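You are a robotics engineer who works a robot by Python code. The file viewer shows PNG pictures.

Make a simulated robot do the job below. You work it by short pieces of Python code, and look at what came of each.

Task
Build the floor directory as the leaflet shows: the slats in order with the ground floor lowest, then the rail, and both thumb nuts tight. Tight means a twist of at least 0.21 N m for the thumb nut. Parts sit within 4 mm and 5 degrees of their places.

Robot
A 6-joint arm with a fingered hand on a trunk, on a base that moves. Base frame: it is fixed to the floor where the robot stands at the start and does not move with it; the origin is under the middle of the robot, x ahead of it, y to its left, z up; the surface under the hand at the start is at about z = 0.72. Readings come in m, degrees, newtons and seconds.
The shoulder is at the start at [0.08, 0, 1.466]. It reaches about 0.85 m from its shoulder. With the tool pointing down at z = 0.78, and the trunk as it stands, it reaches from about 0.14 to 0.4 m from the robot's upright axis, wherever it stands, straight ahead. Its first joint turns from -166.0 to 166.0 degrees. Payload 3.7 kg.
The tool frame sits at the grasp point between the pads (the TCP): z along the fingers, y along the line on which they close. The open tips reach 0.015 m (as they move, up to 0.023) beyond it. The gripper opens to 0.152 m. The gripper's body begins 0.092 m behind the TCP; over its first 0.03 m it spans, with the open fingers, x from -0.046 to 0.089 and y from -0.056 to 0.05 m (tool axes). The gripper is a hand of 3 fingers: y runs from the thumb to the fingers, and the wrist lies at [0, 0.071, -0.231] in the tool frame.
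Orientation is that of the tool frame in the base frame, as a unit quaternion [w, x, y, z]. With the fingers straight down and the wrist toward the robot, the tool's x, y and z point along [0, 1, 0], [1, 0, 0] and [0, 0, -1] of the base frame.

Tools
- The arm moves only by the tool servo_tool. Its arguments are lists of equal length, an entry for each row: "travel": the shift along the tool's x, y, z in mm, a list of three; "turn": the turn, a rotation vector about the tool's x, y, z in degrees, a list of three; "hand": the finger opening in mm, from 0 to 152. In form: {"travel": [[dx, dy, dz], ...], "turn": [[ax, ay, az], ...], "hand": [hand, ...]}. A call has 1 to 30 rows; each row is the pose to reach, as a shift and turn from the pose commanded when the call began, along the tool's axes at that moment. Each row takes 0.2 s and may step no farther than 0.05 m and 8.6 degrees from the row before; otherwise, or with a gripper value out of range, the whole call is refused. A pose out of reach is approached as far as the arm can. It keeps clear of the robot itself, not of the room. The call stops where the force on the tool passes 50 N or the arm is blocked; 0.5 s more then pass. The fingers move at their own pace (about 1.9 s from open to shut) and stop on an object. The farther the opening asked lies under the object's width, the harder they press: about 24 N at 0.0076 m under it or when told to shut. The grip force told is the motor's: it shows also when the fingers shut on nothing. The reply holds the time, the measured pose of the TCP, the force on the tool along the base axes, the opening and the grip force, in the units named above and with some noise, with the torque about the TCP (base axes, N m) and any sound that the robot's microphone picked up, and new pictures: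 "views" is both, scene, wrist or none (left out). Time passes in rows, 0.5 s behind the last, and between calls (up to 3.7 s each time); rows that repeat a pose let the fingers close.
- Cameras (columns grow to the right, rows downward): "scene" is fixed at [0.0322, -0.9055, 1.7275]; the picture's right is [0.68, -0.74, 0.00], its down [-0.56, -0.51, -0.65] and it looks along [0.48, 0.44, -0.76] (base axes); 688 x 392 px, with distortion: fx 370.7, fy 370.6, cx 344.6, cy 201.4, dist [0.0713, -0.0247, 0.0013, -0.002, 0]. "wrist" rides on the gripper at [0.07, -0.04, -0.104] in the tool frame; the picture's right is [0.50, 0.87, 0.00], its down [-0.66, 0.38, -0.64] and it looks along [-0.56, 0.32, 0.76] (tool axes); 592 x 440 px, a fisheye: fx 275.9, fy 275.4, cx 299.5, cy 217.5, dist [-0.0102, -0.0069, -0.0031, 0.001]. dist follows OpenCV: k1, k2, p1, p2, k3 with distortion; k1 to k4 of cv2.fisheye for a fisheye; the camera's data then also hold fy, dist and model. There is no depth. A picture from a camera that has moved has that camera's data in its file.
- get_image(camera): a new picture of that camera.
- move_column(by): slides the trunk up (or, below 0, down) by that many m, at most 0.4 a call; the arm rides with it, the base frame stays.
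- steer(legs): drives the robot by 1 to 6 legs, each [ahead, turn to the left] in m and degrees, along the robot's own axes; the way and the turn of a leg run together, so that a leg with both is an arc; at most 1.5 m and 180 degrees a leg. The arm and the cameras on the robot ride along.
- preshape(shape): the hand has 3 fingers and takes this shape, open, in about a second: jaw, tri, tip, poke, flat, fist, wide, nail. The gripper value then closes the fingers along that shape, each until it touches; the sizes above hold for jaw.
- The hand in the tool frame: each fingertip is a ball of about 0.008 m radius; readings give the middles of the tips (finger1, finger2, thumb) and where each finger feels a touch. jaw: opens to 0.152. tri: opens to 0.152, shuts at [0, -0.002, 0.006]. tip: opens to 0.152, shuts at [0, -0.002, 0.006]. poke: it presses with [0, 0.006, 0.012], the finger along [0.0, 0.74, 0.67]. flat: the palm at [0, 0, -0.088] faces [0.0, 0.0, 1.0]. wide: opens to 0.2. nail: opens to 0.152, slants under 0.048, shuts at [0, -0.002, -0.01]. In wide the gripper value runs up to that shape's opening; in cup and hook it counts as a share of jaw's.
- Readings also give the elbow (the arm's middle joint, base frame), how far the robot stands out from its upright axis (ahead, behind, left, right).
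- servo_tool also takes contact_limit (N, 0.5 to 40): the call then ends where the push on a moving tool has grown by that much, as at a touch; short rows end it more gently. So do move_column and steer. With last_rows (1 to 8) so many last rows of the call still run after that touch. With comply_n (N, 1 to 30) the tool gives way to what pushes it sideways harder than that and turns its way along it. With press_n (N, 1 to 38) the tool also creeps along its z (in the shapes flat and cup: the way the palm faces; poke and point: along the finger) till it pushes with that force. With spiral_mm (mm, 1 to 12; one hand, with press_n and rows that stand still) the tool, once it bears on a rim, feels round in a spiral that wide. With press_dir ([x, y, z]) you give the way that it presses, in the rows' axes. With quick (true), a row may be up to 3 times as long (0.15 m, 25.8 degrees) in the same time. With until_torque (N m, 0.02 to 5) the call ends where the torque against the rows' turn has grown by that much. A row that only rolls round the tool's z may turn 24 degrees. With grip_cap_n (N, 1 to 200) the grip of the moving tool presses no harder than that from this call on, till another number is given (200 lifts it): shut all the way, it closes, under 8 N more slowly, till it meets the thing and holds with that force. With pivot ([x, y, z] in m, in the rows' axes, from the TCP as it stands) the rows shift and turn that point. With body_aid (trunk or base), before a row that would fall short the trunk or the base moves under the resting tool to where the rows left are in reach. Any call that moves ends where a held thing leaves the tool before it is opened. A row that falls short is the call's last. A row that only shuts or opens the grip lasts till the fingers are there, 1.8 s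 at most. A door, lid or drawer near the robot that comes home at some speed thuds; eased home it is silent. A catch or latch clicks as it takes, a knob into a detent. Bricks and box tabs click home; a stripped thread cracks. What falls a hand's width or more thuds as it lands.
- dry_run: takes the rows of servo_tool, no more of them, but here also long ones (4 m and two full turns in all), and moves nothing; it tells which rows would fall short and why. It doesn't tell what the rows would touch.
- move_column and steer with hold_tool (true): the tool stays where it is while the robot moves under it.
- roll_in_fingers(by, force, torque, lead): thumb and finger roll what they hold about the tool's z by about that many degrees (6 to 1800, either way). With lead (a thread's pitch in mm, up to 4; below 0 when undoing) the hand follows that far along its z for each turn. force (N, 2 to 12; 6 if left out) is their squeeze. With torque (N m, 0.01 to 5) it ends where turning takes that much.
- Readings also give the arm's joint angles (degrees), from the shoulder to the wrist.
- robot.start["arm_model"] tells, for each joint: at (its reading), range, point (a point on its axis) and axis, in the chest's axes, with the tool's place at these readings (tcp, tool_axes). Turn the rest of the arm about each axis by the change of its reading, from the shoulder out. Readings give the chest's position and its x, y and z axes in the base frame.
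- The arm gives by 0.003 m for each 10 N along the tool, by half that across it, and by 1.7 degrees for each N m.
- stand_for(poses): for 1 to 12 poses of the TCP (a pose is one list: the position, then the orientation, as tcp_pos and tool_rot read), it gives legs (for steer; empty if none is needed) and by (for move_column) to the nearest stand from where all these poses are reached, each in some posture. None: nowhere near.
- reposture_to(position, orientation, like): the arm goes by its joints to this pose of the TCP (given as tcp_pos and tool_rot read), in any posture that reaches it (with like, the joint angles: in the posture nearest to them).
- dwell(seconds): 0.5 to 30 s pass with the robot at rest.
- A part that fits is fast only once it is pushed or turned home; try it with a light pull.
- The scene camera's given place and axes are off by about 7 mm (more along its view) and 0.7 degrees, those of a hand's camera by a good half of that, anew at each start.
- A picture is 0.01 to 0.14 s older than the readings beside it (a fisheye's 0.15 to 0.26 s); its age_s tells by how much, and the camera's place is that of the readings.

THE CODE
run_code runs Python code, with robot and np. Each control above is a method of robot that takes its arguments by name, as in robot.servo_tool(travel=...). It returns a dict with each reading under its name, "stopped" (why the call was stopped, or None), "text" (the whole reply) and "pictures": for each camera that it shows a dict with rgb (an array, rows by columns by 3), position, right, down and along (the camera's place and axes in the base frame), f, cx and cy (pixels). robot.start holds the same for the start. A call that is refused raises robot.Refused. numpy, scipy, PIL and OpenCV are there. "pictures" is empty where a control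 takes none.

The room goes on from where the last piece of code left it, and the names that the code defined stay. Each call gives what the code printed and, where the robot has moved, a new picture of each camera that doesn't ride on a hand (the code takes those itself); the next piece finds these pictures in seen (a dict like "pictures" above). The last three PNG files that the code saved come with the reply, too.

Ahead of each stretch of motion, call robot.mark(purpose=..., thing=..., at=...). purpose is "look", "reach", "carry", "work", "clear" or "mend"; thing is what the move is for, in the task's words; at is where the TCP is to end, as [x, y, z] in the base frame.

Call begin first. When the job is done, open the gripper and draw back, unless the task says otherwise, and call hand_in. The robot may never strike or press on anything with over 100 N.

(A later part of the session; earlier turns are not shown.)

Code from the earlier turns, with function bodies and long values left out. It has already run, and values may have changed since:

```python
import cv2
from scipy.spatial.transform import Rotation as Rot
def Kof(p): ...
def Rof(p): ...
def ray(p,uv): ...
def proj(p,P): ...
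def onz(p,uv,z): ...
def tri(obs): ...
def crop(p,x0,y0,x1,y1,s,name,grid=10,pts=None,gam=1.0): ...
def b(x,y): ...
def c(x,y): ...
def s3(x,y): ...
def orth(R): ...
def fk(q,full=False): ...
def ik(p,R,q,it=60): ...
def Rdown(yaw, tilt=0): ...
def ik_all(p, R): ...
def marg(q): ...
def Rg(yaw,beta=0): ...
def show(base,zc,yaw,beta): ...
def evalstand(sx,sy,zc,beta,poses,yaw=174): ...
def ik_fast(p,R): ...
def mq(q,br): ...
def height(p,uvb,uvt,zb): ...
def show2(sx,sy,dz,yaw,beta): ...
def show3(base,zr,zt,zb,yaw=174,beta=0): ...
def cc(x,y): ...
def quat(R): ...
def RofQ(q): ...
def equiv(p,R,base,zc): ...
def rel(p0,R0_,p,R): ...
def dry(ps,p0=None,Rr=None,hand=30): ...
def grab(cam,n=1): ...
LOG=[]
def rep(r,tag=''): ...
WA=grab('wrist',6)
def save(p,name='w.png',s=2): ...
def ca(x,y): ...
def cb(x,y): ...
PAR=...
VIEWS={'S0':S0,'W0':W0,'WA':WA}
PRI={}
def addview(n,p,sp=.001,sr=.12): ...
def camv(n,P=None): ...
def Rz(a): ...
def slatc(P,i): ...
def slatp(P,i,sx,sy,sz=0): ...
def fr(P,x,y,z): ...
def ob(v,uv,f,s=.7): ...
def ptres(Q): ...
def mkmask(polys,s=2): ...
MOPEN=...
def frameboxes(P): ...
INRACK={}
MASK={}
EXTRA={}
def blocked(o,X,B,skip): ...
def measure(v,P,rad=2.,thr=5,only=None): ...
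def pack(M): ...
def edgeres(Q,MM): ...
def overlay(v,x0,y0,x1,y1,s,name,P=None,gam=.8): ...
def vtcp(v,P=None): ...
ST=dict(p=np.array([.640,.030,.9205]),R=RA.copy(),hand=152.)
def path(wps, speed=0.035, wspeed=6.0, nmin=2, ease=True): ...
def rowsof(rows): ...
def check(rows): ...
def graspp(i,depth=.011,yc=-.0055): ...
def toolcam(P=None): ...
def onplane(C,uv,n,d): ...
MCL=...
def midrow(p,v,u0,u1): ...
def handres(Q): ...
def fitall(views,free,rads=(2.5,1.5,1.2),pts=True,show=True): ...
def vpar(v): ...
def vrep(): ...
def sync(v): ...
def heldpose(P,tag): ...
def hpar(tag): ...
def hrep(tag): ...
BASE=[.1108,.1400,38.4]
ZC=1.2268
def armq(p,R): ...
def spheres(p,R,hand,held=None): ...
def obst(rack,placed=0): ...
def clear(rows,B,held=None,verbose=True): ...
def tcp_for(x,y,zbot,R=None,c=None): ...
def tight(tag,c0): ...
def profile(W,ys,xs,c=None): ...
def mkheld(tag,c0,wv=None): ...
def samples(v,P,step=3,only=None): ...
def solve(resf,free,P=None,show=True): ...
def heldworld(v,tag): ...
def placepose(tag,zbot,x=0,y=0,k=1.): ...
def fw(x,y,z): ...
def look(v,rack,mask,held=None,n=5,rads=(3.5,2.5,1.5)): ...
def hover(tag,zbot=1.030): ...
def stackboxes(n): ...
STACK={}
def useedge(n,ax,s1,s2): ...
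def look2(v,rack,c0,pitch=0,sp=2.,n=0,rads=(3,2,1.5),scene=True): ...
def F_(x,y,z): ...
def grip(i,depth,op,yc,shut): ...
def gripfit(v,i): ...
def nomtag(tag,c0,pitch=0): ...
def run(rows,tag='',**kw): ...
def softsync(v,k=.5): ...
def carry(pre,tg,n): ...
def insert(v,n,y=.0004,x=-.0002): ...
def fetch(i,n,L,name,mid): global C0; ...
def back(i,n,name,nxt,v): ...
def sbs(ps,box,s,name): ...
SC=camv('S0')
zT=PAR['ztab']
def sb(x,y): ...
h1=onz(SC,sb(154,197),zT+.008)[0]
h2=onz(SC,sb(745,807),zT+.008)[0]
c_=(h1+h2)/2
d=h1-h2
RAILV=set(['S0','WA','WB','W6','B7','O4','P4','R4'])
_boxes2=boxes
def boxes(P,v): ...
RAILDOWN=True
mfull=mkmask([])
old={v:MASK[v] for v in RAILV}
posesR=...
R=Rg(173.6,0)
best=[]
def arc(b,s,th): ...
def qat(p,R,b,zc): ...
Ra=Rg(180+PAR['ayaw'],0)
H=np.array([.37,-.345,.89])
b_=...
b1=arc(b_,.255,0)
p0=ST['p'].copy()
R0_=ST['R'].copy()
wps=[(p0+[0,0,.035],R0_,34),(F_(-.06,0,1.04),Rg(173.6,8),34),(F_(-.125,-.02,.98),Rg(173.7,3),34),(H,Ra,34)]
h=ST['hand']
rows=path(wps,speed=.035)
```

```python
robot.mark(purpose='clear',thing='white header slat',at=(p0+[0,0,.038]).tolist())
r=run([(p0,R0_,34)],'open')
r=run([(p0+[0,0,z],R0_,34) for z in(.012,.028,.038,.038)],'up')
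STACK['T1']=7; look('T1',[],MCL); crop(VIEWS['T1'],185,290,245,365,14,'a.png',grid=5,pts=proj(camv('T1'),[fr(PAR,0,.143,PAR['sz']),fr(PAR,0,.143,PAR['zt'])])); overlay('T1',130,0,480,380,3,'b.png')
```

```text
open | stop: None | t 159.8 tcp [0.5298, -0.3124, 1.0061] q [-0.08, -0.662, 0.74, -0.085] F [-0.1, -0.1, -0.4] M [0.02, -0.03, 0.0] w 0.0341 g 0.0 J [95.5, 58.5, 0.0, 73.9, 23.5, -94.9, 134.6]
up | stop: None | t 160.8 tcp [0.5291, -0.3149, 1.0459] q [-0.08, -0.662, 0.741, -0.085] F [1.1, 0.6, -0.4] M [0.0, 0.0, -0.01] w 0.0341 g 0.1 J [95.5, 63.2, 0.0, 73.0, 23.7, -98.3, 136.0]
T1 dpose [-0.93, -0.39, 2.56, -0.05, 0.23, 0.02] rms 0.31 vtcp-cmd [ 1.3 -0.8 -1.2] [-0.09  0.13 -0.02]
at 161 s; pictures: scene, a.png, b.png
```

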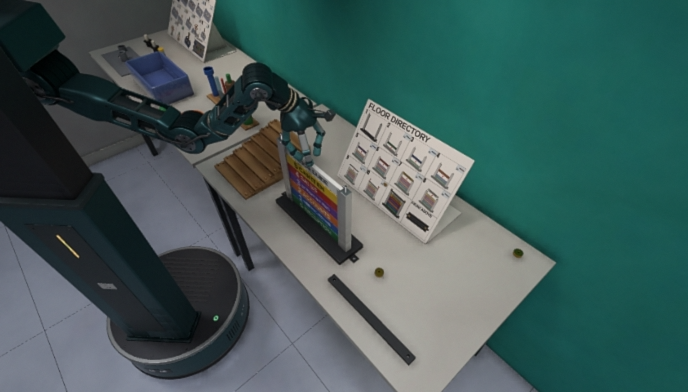

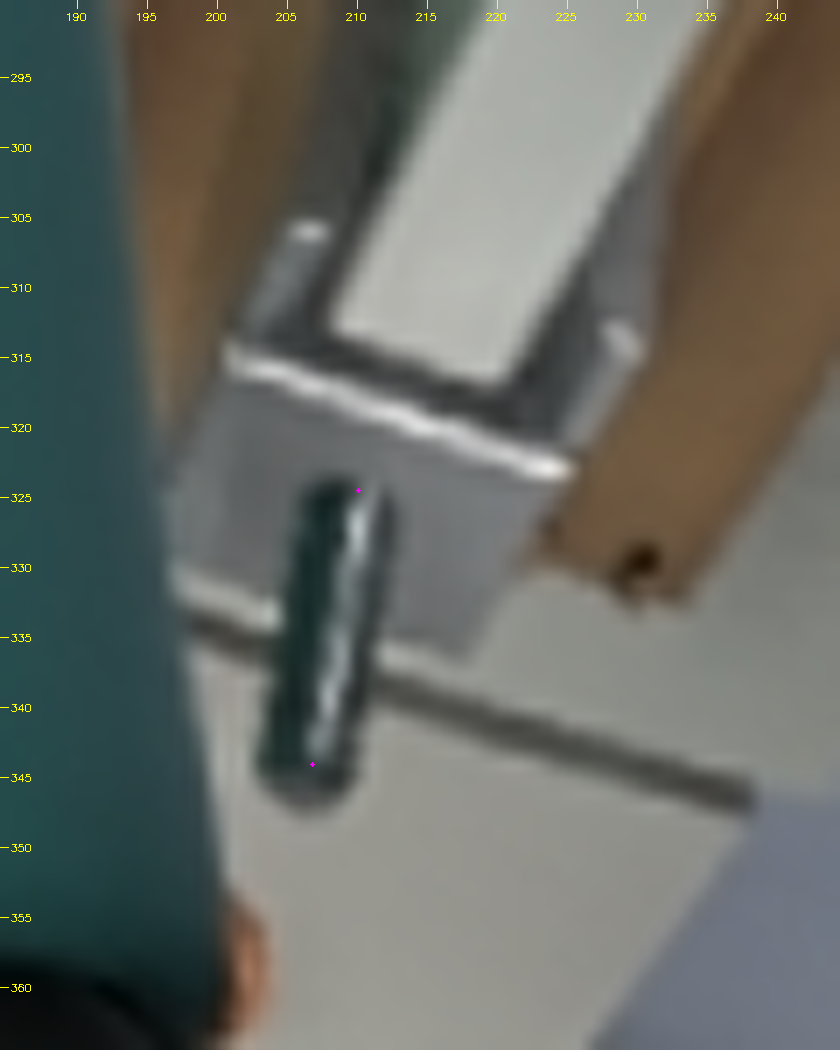

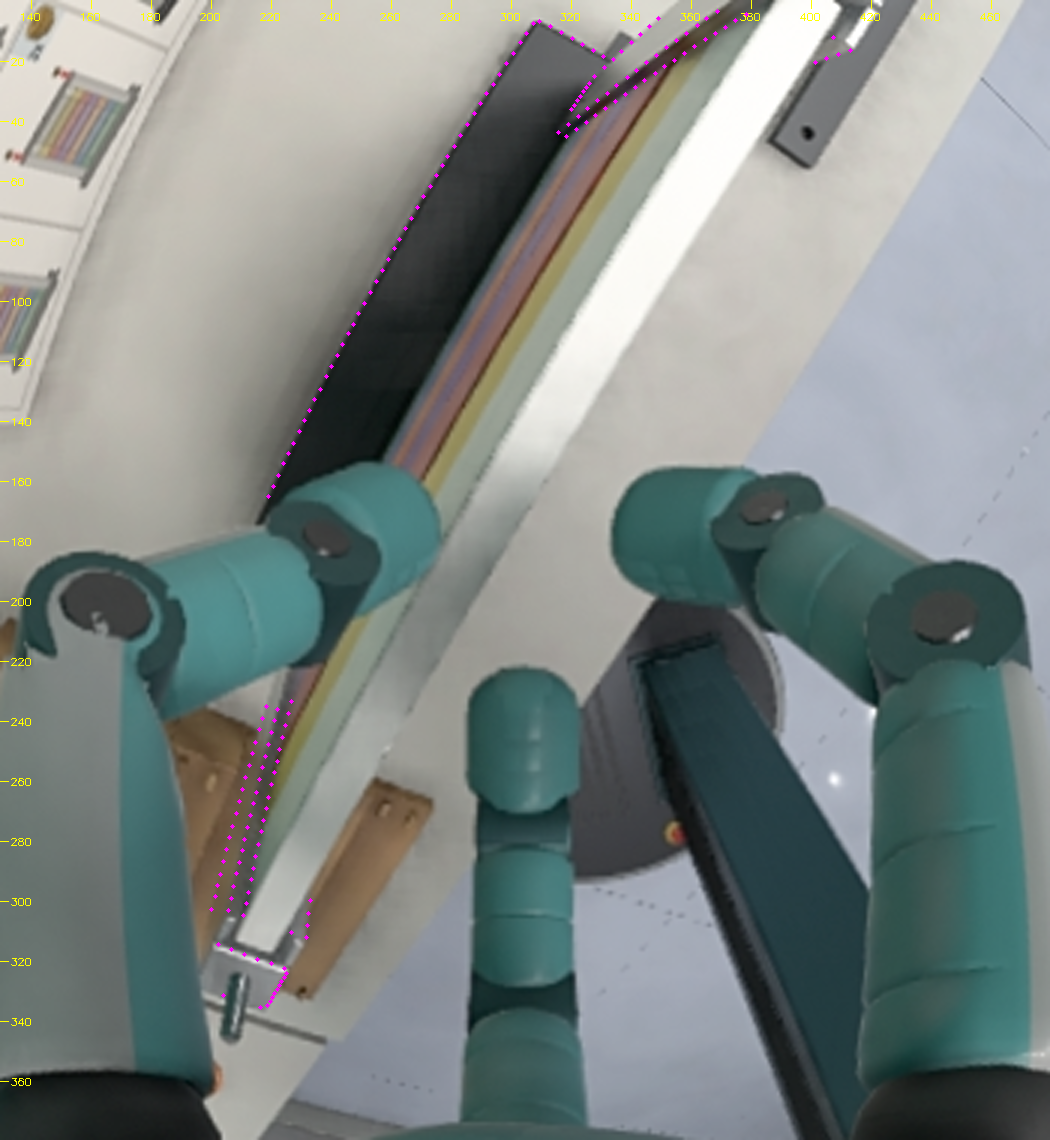

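```python
PAR['sy']=.1437
pr=np.array([PAR['ax'],PAR['ay'],PAR['ztab']+.01])
robot.mark(purpose='reach',thing='rail',at=pr.tolist())
wps=[(F_(-.06,0,1.042),Rg(173.6,8),34),(F_(-.125,-.02,.98),Rg(173.7,3),34),(H,Ra,34)]
r=run(path(wps,speed=.035),'toH'); WH=grab('wrist',4)
r=rep(robot.steer(legs=[[-.045,-113]],hold_tool=True),'turn'); print(r['robot x, y, heading'],r['stands out'],r['elbow'])
save(WH)
```

```text
toH | stop: None | t 163.1 tcp [0.3692, -0.3446, 0.8892] q [-0.002, -0.668, 0.744, -0.001] F [-0.4, -0.5, 0.7] M [-0.01, 0.01, -0.01] w 0.0341 g 0.1 J [115.0, 51.5, 0.0, 63.8, 37.6, -97.5, 120.6]
turn | stop: None | t 180.0 tcp [0.3334, -0.3643, 0.8899] q [-0.002, -0.64, 0.768, 0.002] F [1.0, -0.3, -0.3] M [0.0, -0.01, 0.01] w 0.0341 g 0.0 J [-10.9, 37.9, 0.0, 92.6, 33.7, -103.7, 138.7]
[0.0759, 0.1502, -78.9] [0.665, 0.268, 0.304, 0.304] [0.1813, -0.1456, 0.9765]
at 180 s; pictures: scene, w.png
```

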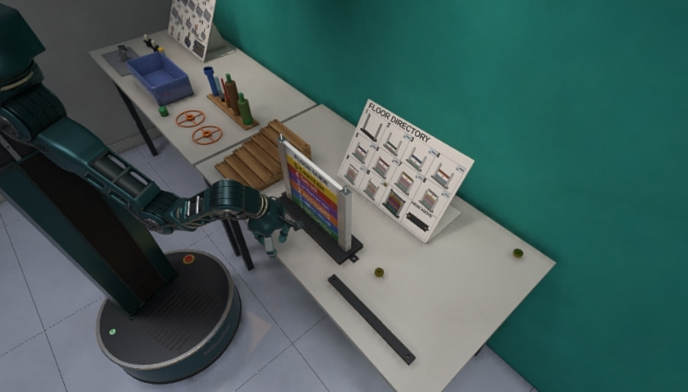

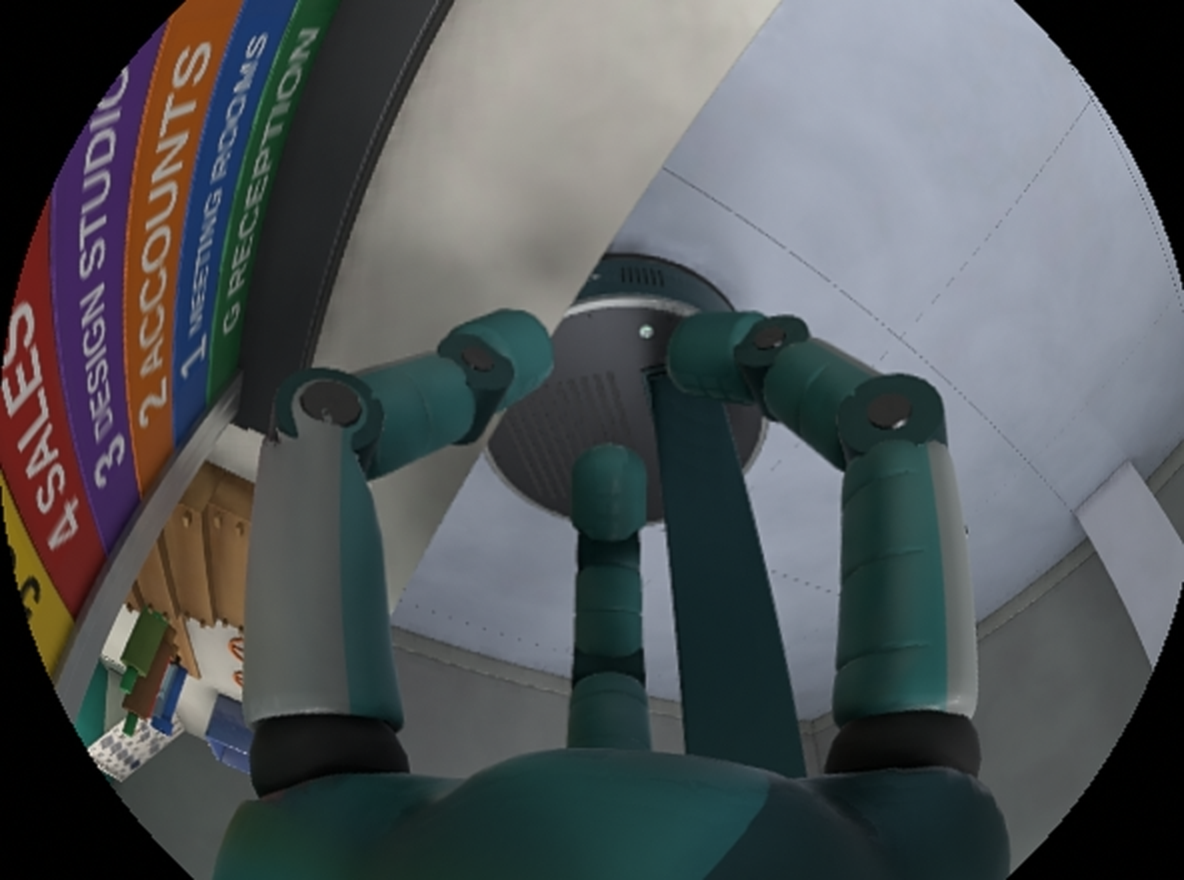

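```python
BASE=[.0759,.1502,-78.9]; b1=arc(BASE,.24,4); print(b1)
for k,p in posesR.items(): print(k,qat(p,Ra,b1,ZC),qat(p,Ra,b1,1.43))
r=rep(robot.steer(legs=[[.24,4]]),'drive'); print(r['robot x, y, heading'],r['chest position'],r['chest axes'])
BASE=list(r['robot x, y, heading']); ST.update(p=np.array(r['tcp_pos']),R=RofQ(r['tool_rot']))
for k,p in posesR.items(): print(k,qat(p,Ra,BASE,ZC),qat(p,Ra,BASE,1.43))
r=rep(robot.preshape(shape='nail'),'nail'); print(r['fingertips']); ST['hand']=152
W=grab('wrist',5); addview('A1',W,sp=.0012,sr=.2); RAILV.add('A1'); MASK['A1']=MOPEN; STACK['A1']=7; INRACK['A1']=[]
overlay('A1',0,0,592,440,2,'a.png')
```

```text
[np.float64(0.1302852677479957), np.float64(-0.08350676463157716), -74.9]
rail [ -6.  41.  52.  36. -76. 113.] None
up [ -7.  41.  76.  35. -95. 128.] None
mid [ -20.   41.  120.   37. -126.  163.] [-20.  16. 108.  29. -95. 141.]
top [ -49.   50.  123.   17. -134.  177.] [-49.  20. 118.  13. -99. 167.]
set [ -49.   43.  124.   16. -128.  175.] [-49.  15. 114.  12. -91. 165.]
drive | stop: None | t 182.2 tcp [0.427, -0.5812, 0.8894] q [-0.002, -0.668, 0.744, 0.003] F [-0.6, -0.7, -0.1] M [0.0, 0.04, -0.02] w 0.0341 g 0.0 J [-10.9, 37.9, 0.0, 92.6, 33.7, -103.7, 138.7]
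[0.1288, -0.0847, -74.8] [0.132, -0.0845, 1.226] [[0.2663, -0.9639, -0.0011], [0.9639, 0.2663, -0.0001], [0.0004, -0.001, 1.0]]
rail [ -6.  41.  52.  36. -76. 114.] None
up [ -7.  41.  77.  34. -94. 129.] None
mid [ -20.   41.  120.   37. -126.  163.] [-20.  16. 108.  29. -95. 141.]
top [ -49.   50.  123.   17. -134.  177.] [-49.  20. 118.  12. -99. 167.]
set [ -49.   43.  124.   16. -128.  175.] [-49.  16. 114.  12. -91. 165.]
nail | stop: None | t 183.1 tcp [0.4263, -0.5798, 0.8907] q [-0.002, -0.668, 0.744, 0.001] F [0.1, 0.4, 0.0] M [0.0, 0.0, 0.01] w 0.1444 g 0.0 J [-10.9, 37.9, 0.0, 92.6, 33.7, -103.7, 138.7]
[[0.0722, 0.0421, 0.0064], [-0.0721, 0.0418, 0.0073], [0.0001, -0.0838, 0.0072]]
at 183 s; pictures: scene, a.png
```

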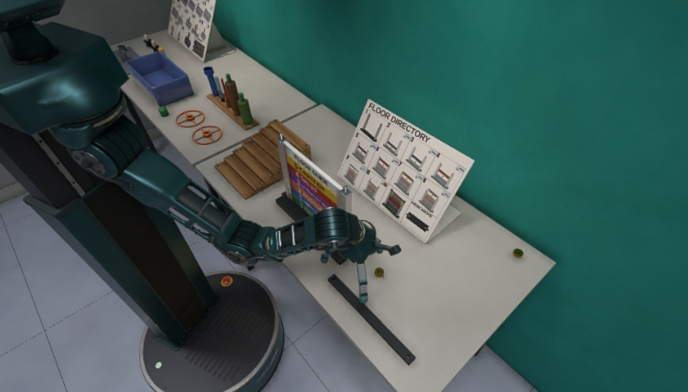

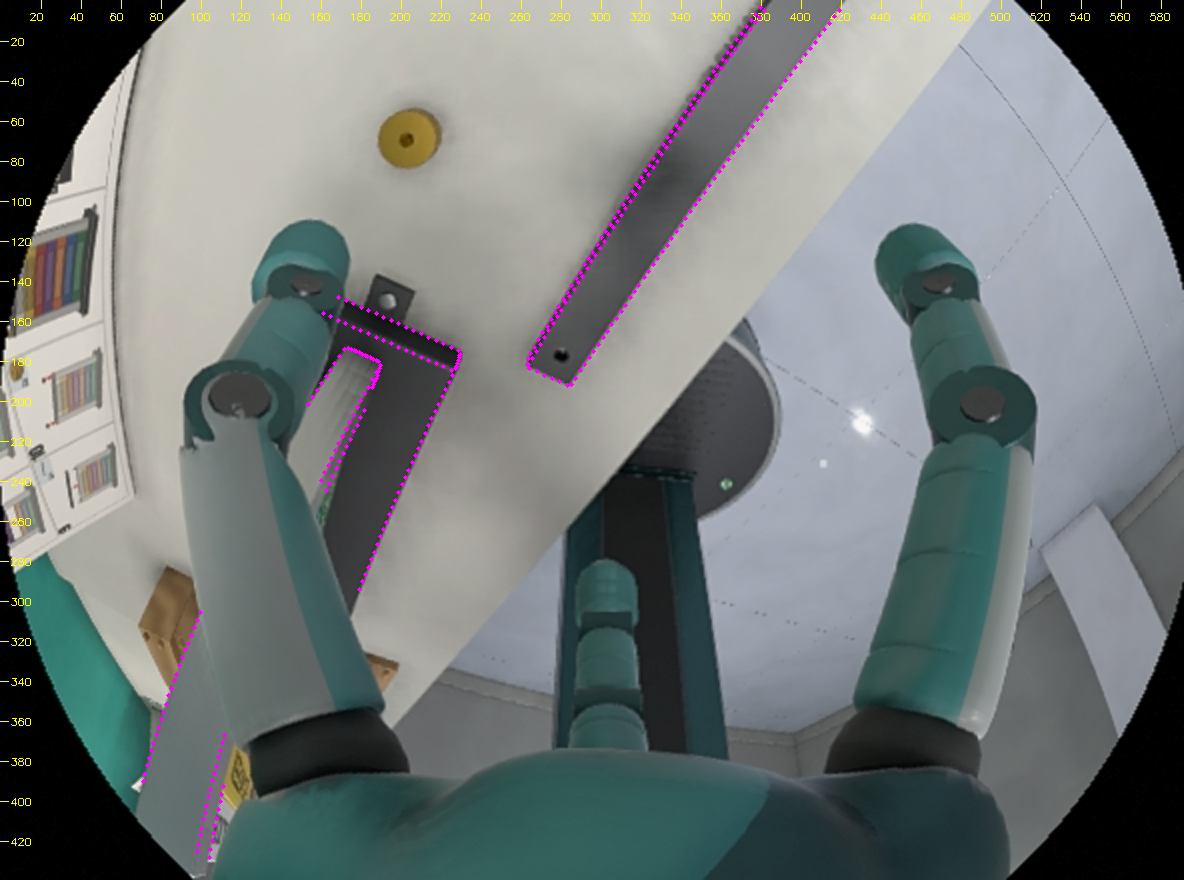

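```python
fitall(['A1'],vpar('A1'),rads=(2.5,1.5),pts=False,show=False); softsync('A1',.7); print([round(PAR[k]*(1000 if i<3 else 1),2) for i,k in enumerate(vpar('A1'))])
print('nut1',tri([(SC,sb(514,133)),(camv('WA'),cb(1063,81)),(camv('A1'),(407/2-.25,140/2-.25))]))
railc=lambda z:np.array([PAR['ax'],PAR['ay'],z])
Ra=Rg(180+PAR['ayaw'],0); pre=railc(zT+.045)-Ra@[0,-.007,0]
rows=path([(pre+[.004,.012,.04],Ra,48),(pre,Ra,48)],speed=.024); rows=[(p,R,48) for p,R,h in rows]+[(pre,Ra,48)]; check(rows)
r=run(rows,'pre'); r=rep(robot.dwell(seconds=.5)); print(r['fingertips'])
W=grab('wrist',5); addview('A2',W,sp=.0012,sr=.2); RAILV.add('A2'); MASK['A2']=MCL; STACK['A2']=7; INRACK['A2']=[]
overlay('A2',0,0,592,440,2,'a.png')
```

```text
[0.19, 1.33, -0.29, 0.16, -0.12, 0.12]
nut1 (array([ 0.5258, -0.5902,  0.7539]), [array([0.1, 0.1]), array([0. , 0.2]), array([-0.7, -0.2])])
dry: 9 every row is in reach
pre | stop: None | t 185.5 tcp [0.3949, -0.6478, 0.7841] q [-0.002, -0.668, 0.744, 0.001] F [0.1, 0.0, -0.1] M [0.03, -0.01, -0.01] w 0.049 g 0.1 J [-4.3, 40.1, 0.0, 63.4, 35.3, -84.7, 118.6]
 | stop: None | t 186.0 tcp [0.3949, -0.6477, 0.784] q [-0.002, -0.668, 0.744, 0.001] F [0.1, -0.4, -0.5] M [-0.03, 0.04, 0.03] w 0.0486 g 0.1 J [-4.3, 40.1, 0.0, 63.4, 35.3, -84.7, 118.6]
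[[0.0283, 0.0163, -0.0106], [-0.0284, 0.0158, -0.0103], [0.0, -0.0323, -0.0106]]
at 186 s; pictures: scene, a.png
```

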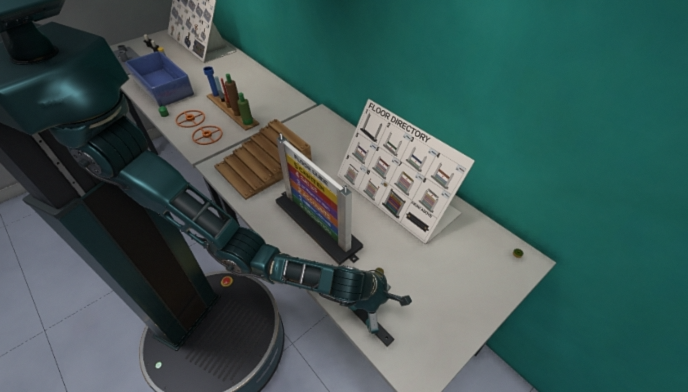

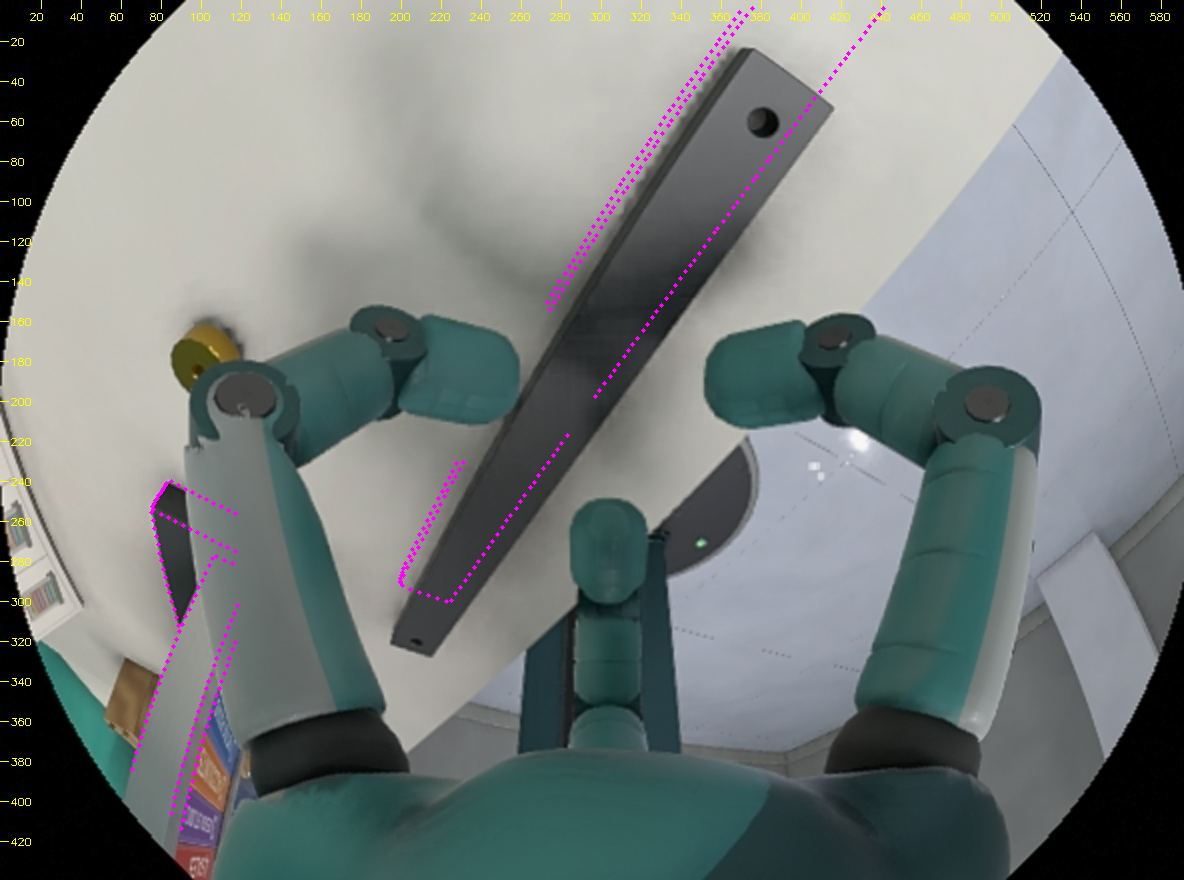

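```python
for t,d in LOG[-3:]: print(t,d['text'][:420].replace('\n',' | '),'\n',[k for k in d if k not in LOG[0][1]])
S2=grab('scene',8); addview('S2',S2); INRACK['S2']=[]; STACK['S2']=7
crop(S2,270,170,430,375,5,'b.png',gam=.7)
CA=camv('A2')
P1=onz(CA,[(763/2-.25,122/2-.25),(416/2-.25,642/2-.25)],zT+.011); print(P1,np.linalg.norm(P1[0]-P1[1]))
d=P1[1]-P1[0]; PAR.update(ax=P1.mean(0)[0],ay=P1.mean(0)[1],ayaw=float(np.degrees(np.arctan2(-d[0],d[1])))); print(PAR['ax'],PAR['ay'],PAR['ayaw'])
RAILV.clear(); RAILV.update(['A2','S2'])
MN=mkmask([[(530,360),(520,420),(470,435),(400,425),(310,480),(390,700),(420,770),(520,740),(560,740),(562,520),(610,490),(655,520),(655,740),(825,760),(850,690),(910,490),(830,440),(740,440),(695,400),(700,345),(790,312),(860,305),(950,365),(1020,365),(1050,420),(1000,880),(210,880),(230,740),(175,450),(165,340),(220,310),(260,350),(345,318),(380,298),(440,308),(505,325)]])
MASK['A2']=MN; overlay('A2',150,0,460,350,3,'a.png')
```

```text
nail clock: 183.1 | tcp_pos: [0.4263, -0.5798, 0.8907] | tool_rot: [-0.002, -0.668, 0.744, 0.001] | ft_force: [0.1, 0.4, 0.0] | moment: [0.0, 0.0, 0.01] | gripper_width: 0.1444 | finger_force: 0.0 | shape: nail | fingertips: [[0.0722, 0.0421, 0.0064], [-0.0721, 0.0418, 0.0073], [0.0001, -0.0838, 0.0072]] | joint angles: [-10.9, 37.9, 0.0, 92.6, 33.7, -103.7, 138.7] | elbow: [0.259, -0.3744, 0.98] | trunk travel left (down, up): [-0.586, 0.254] 
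 []
pre clock: 185.5 | tcp_pos: [0.3949, -0.6478, 0.7841] | tool_rot: [-0.002, -0.668, 0.744, 0.001] | ft_force: [0.1, 0.0, -0.1] | moment: [0.03, -0.01, -0.01] | gripper_width: 0.049 | finger_force: 0.1 | shape: nail | fingertips: [[0.0268, 0.0165, -0.0103], [-0.0266, 0.0162, -0.0091], [0.0002, -0.0331, -0.0072]] | joint angles: [-4.3, 40.1, 0.0, 63.4, 35.3, -84.7, 118.6] | elbow: [0.2363, -0.3902, 0.9851] | joints allow a turn about the tool's  
 ["joints allow a turn about the tool's z of"]
 clock: 186.0 | tcp_pos: [0.3949, -0.6477, 0.784] | tool_rot: [-0.002, -0.668, 0.744, 0.001] | ft_force: [0.1, -0.4, -0.5] | mean force: [0.04, 0.03, 0.33] | moment: [-0.03, 0.04, 0.03] | gripper_width: 0.0486 | finger_force: 0.1 | shape: nail | fingertips: [[0.0283, 0.0163, -0.0106], [-0.0284, 0.0158, -0.0103], [0.0, -0.0323, -0.0106]] | joint angles: [-4.3, 40.1, 0.0, 63.4, 35.3, -84.7, 118.6] | elbow: [0.2363, -0.3902, 0.9851] | trunk tra 
 ['mean force']
[[ 0.3887 -0.7249  0.7502]
 [ 0.4157 -0.4381  0.7502]] 0.2880455276247948
0.40219498280788474 -0.5815195774875415 -5.36577642580433
at 186 s; pictures: b.png, a.png
```

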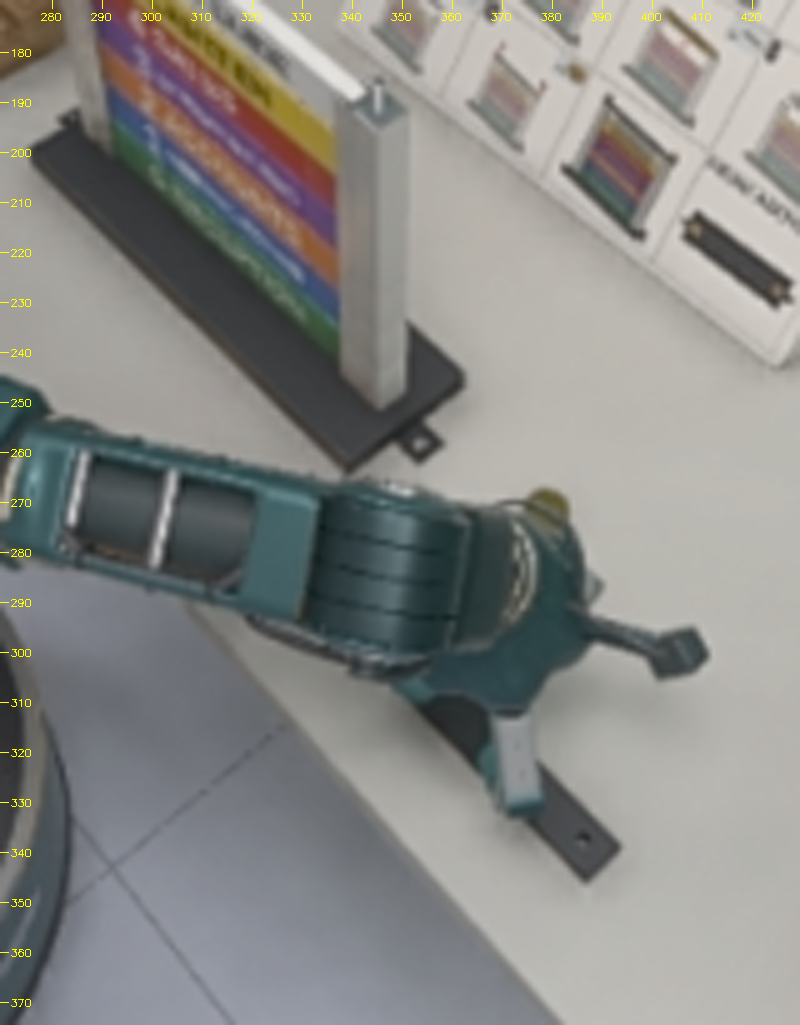

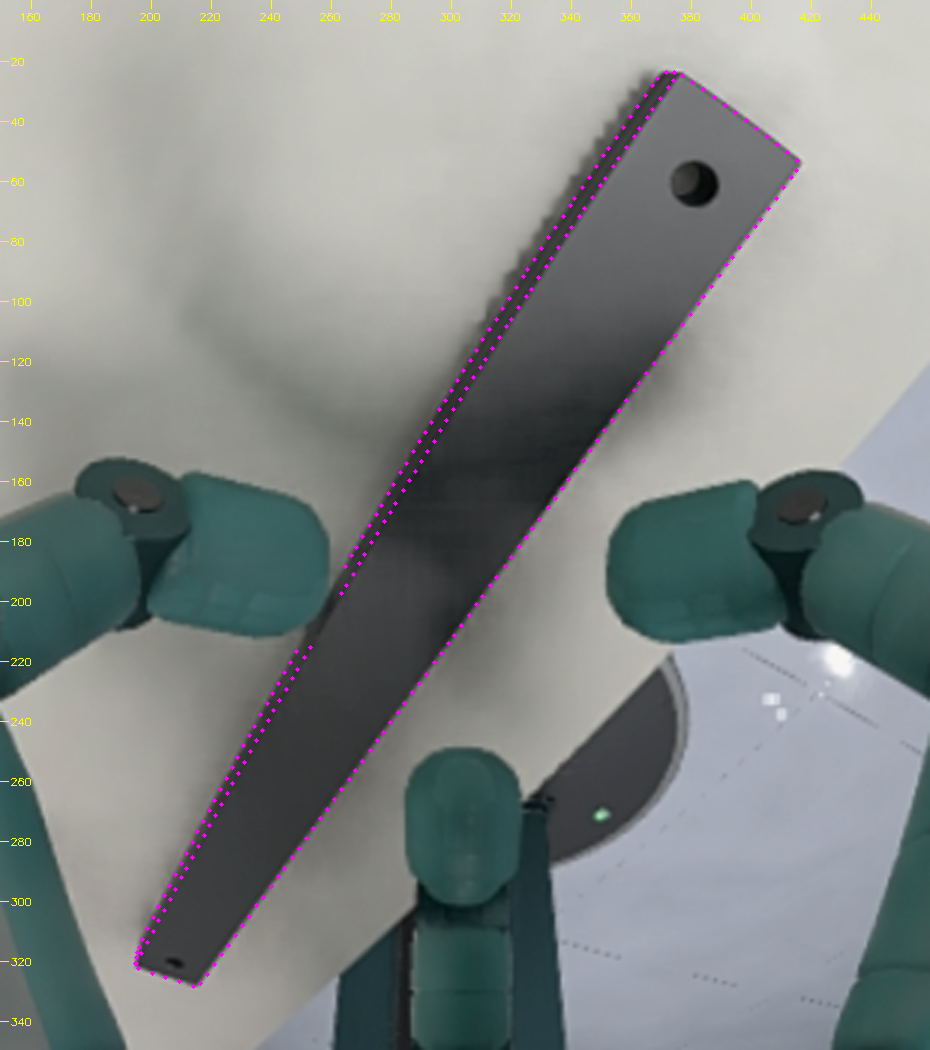

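```python
MASK['S2']=np.zeros((392,688),np.uint8); MASK['S2'][322:360,378:400]=1
for rad in(2,1.5,1.2):
    M={v:pack(measure(v,PAR,rad=rad if v=='A2' else 1.2,thr=8,only=lambda n:n in('rail','base'))) for v in('A2','S2')}
    PRI['at']=(.011,.001); solve(lambda Q:edgeres(Q,M),['ax','ay','ayaw','al','aw','at']+vpar('A2'),show=rad==1.2)
print([round(PAR[k]*(1000 if i<3 else 1),2) for i,k in enumerate(vpar('A2'))])
CA=camv('A2'); P1=onz(CA,[(150+695/3-.5,183.5/3-.5),(150+175/3-.5,963/3-.5)],zT+PAR['at']); print((P1-railc(0))@Rz(PAR['ayaw']))
softsync('A2',.7)
Ra=Rg(180+PAR['ayaw'],0); pre=railc(zT+.022)-Ra@[0,-.008,0]
robot.mark(purpose='reach',thing='rail',at=(railc(zT)-Ra@[0,-.008,0]).tolist())
rows=path([(pre+[0,-.015,.009],Ra,48),(pre,Ra,48)],speed=.022); check(rows)
r=run(rows,'pre2'); r=rep(robot.dwell(seconds=.5)); print(r['fingertips'])
W=grab('wrist',5); addview('A3',W,sp=.0012,sr=.2); RAILV.add('A3'); MASK['A3']=MN; STACK['A3']=7; INRACK['A3']=[]
MM=fitall(['A3'],vpar('A3'),rads=(3,2,1.5),pts=False,show=False); p,R=vtcp('A3'); print('rail in tool',R.T@(railc(zT)-p),np.degrees(Rot.from_matrix(Ra.T@R).as_rotvec()),p-ST['p'])
overlay('A3',0,0,592,440,2,'a.png')
```

```text
rms 0.35 392 ax 0.4010±0.0002; ay -0.5834±0.0008; ayaw -5.4123±0.0821; al 0.1583±0.0008; aw 0.0127±0.0001; at 0.0127±0.0004
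[1.38, 0.36, -1.63, -0.04, 0.05, 0.02]
[[ 0.0002 -0.1434  0.7519]
 [-0.0001  0.1437  0.7519]]
dry: 5 every row is in reach
pre2 | stop: None | t 187.5 tcp [0.3939, -0.5828, 0.7615] q [0.002, -0.673, 0.739, 0.0] F [0.5, 0.5, 0.1] M [-0.01, -0.01, -0.01] w 0.0486 g 0.1 J [-6.8, 27.8, 0.0, 81.0, 35.0, -88.1, 123.0]
 | stop: None | t 188.0 tcp [0.394, -0.5829, 0.7616] q [0.002, -0.673, 0.739, 0.0] F [0.3, 0.4, -0.4] M [0.03, -0.03, -0.02] w 0.0486 g 0.0 J [-6.8, 27.9, 0.0, 81.0, 35.1, -88.1, 123.0]
[[0.0283, 0.0163, -0.0106], [-0.0284, 0.0158, -0.0103], [0.0, -0.0323, -0.0106]]
rail in tool [-0.0016 -0.0067  0.0233] [ 0.0531 -0.3358 -0.1056] [ 0.0011 -0.0019  0.0012]
at 188 s; pictures: scene, a.png
```

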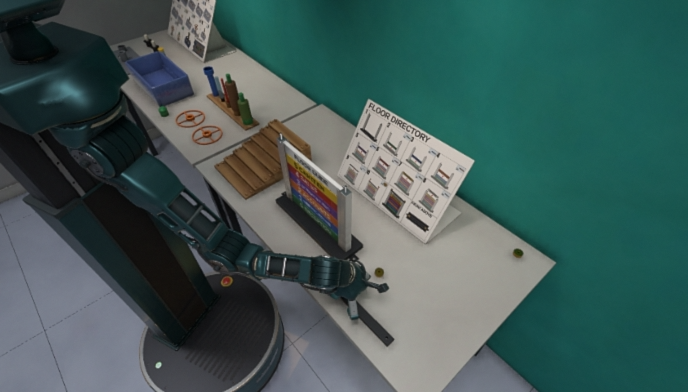

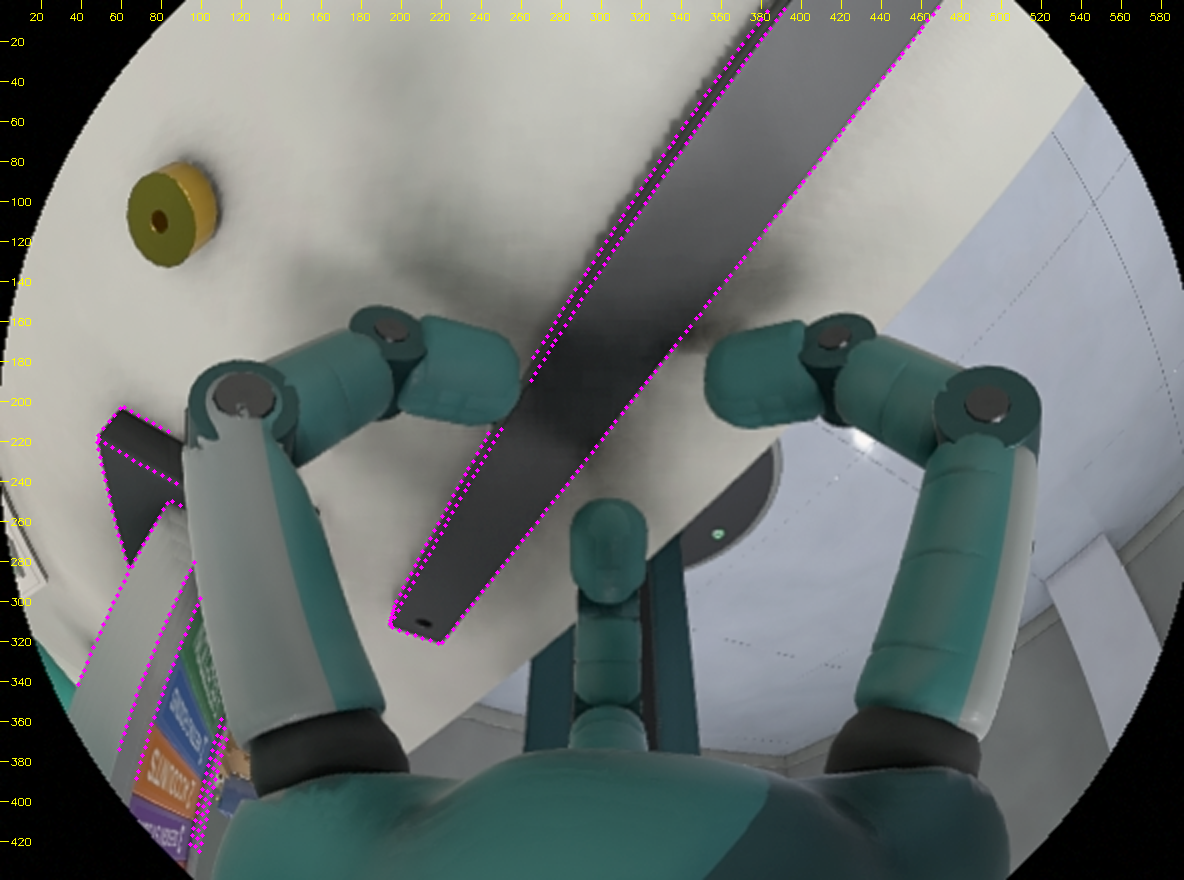

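```python
softsync('A3',.8); pg=railc(zT-.005)-Ra@[0,-.008,0]
rows=path([(pg+[0,0,.018],Ra,48),(pg,Ra,48)],speed=.004,ease=False)
r=run(rows,'down',contact_limit=3); print(r['fingertips'],r.get('touch'))
if r['stopped'] and r['tcp_pos'][2]<zT+.004:
    r=run([(ST['p'],ST['R'],0)]*4,'pinch',press_n=3,grip_cap_n=12); print(r['text'])
W=grab('wrist',5); save(W)
```

```text
down | stop: stopped in row 8: the force on the tool changed by as much as was asked; the commanded pose now lies on the row's line, as far along as the tool got | t 190.1 tcp [0.3949, -0.5812, 0.7379] q [-0.001, -0.673, 0.739, -0.003] F [-0.7, -1.2, 1.3] M [-0.01, 0.01, -0.01] w 0.0483 g 0.0 J [-7.0, 26.8, 0.0, 77.7, 35.0, -84.2, 120.5]
[[0.0283, 0.0163, -0.0106], [-0.0284, 0.0158, -0.0103], [0.0, -0.0323, -0.0106]] [[0.0219, 0.0161, -0.0011], [-0.0228, 0.014, -0.0025], None]
pinch | stop: None | t 192.8 tcp [0.3953, -0.5818, 0.737] q [0.0, -0.673, 0.739, -0.003] F [0.0, 0.0, 3.7] M [0.04, -0.02, 0.02] w 0.0331 g 13.0 J [-6.9, 26.6, 0.0, 77.8, 35.1, -84.1, 120.3]
clock: 192.8
tcp_pos: [0.3953, -0.5818, 0.737]
tool_rot: [0.0, -0.673, 0.739, -0.003]
ft_force: [0.0, 0.0, 3.7]
mean force: [-0.37, 0.22, 2.63]
moment: [0.04, -0.02, 0.02]
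gripper_width: 0.0331
finger_force: 13.0
shape: nail
fingertips: [[0.0193, 0.0113, -0.0108], [-0.0188, 0.0104, -0.011], [-0.0001, -0.0271, -0.0097]]
touch: [[0.0167, 0.0037, -0.006], [-0.0168, 0.0036, -0.0046], [-0.0009, -0.0216, -0.0086]]
joint angles: [-6.9, 26.6, 0.0, 77.8, 35.1, -84.1, 120.3]
elbow: [0.2237, -0.3311, 0.9357]
joints allow a turn about the tool's z of: [40.0, -100.0]
trunk travel left (down, up): [-0.586, 0.254]
robot x, y, heading: [0.1288, -0.0847, -74.8]
stands out: [0.657, 0.268, 0.304, 0.304]
chest position: [0.1301, -0.0847, 1.225]
chest axes: [[0.2664, -0.9639, 0.0004], [0.9639, 0.2664, 0.0001], [-0.0002, 0.0003, 1.0]]
at 193 s; pictures: scene, w.png
```

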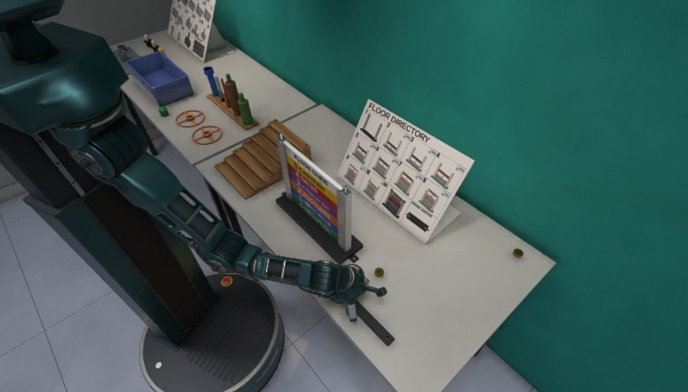

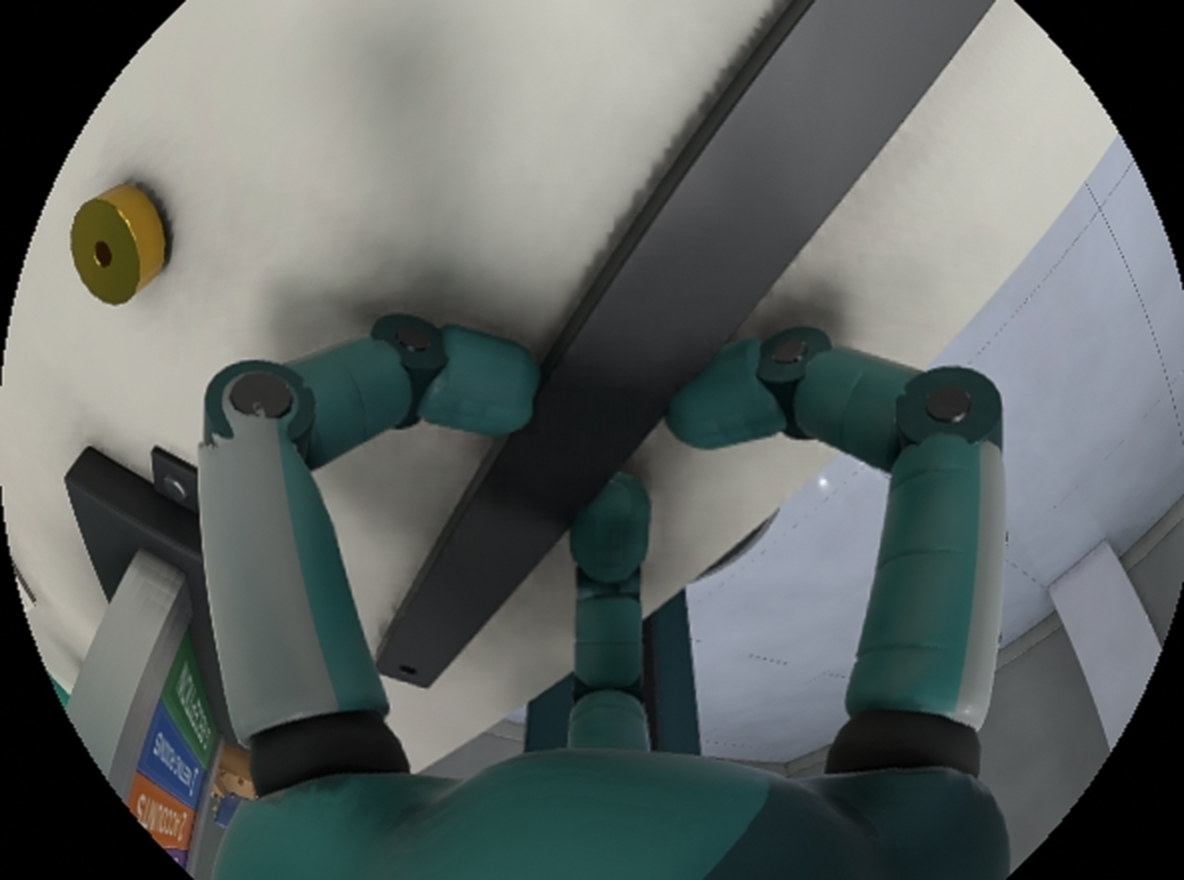

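```python
RAILDOWN=False
RN=np.array([[0,-1,0],[-1,0,0],[0,0,-1.]])
MR_=mkmask([[(548,370),(535,430),(500,445),(420,440),(320,475),(392,700),(420,770),(520,740),(560,740),(562,520),(615,465),(660,500),(655,740),(825,760),(840,690),(885,480),(800,445),(720,458),(660,425),(680,380),(740,330),(810,318),(840,342),(950,358),(1010,380),(1000,880),(210,880),(225,740),(190,450),(200,370),(280,355),(365,330),(380,305),(440,315),(520,335)]])
def mkrail(tag,c0,wv,rot=(0,0,0),s=(.001,.0015,.0006,.5,3,2)):
    vals=[*c0,*rot]
    for k,v_,s_ in zip(hpar(tag),vals,s): PAR[k]=float(v_); PRI[k]=(float(v_),s_)
    def f(P,v):
        p,R=vtcp(wv,P); c_,Rh=heldpose(P,tag); return {'hrail':(p+R@c_,R@Rh,np.array([P['aw'],P['al'],P['at']/2]))}
    return f
def railworld(v,tag):
    p,R=vtcp(v); c_,Rh=heldpose(PAR,tag); Rw=R@Rh; cw=p+R@c_; F0_=fr(PAR,0,0,0); Rfr=Rz(PAR['fyaw'])
    for nm,s in(('L',1),('R',-1)): print(nm,'hole bottom - stud tip',(Rfr.T@(cw+Rw@[0,s*.1436,-PAR['at']/2]-F0_)*1000-[0,s*143.6,PAR['sz']*1000]).round(1))
    print('rot',np.degrees(Rot.from_matrix(Rfr.T@Rw).as_rotvec()).round(2))
addview('A4',W,sp=.0012,sr=.2); MASK['A4']=MR_; STACK['A4']=7; INRACK['A4']=[]
p,R=vtcp('A4'); cR=R.T@(railc(zT+PAR['at']/2)-p); print(cR); cR[2]=-.002-PAR['at']/2
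EXTRA['A4']=mkrail('A4s',cR,'A4',s=(.0015,.002,.0005,.2,1,2)); fitall(['A4'],vpar('A4')+hpar('A4s'),rads=(4,3,2,1.5),pts=False,show=False); hrep('A4s')
overlay('A4',150,0,520,370,3,'b.png')
robot.mark(purpose='carry',thing='rail',at=fr(PAR,-.009,0,PAR['zt']).tolist())
p0=ST['p'].copy(); R0_=ST['R'].copy()
r=run([(p0+[0,0,z],R0_,0) for z in(.008,.016,.028,.045,.06)],'lift'); print(r['fingertips'],r.get('touch'))
W=grab('wrist',3); save(W)
```

```text
[ 0.0007 -0.006  -0.0082]
A4s held [ 0.87 -7.3  -7.62 -0.1   0.88 -1.28]
lift | stop: None | t 194.3 tcp [0.3947, -0.5802, 0.7964] q [-0.001, -0.673, 0.739, -0.003] F [0.7, -0.1, -1.1] M [-0.02, -0.04, 0.02] w 0.0322 g 12.2 J [-7.1, 28.8, 0.0, 87.4, 34.8, -93.6, 127.1]
[[0.0193, 0.0113, -0.0108], [-0.0188, 0.0104, -0.011], [-0.0001, -0.0271, -0.0097]] [[0.0164, 0.0048, -0.0063], [-0.0165, 0.0048, -0.0059], [0.0, -0.0213, -0.0096]]
at 194 s; pictures: scene, b.png, w.png
```

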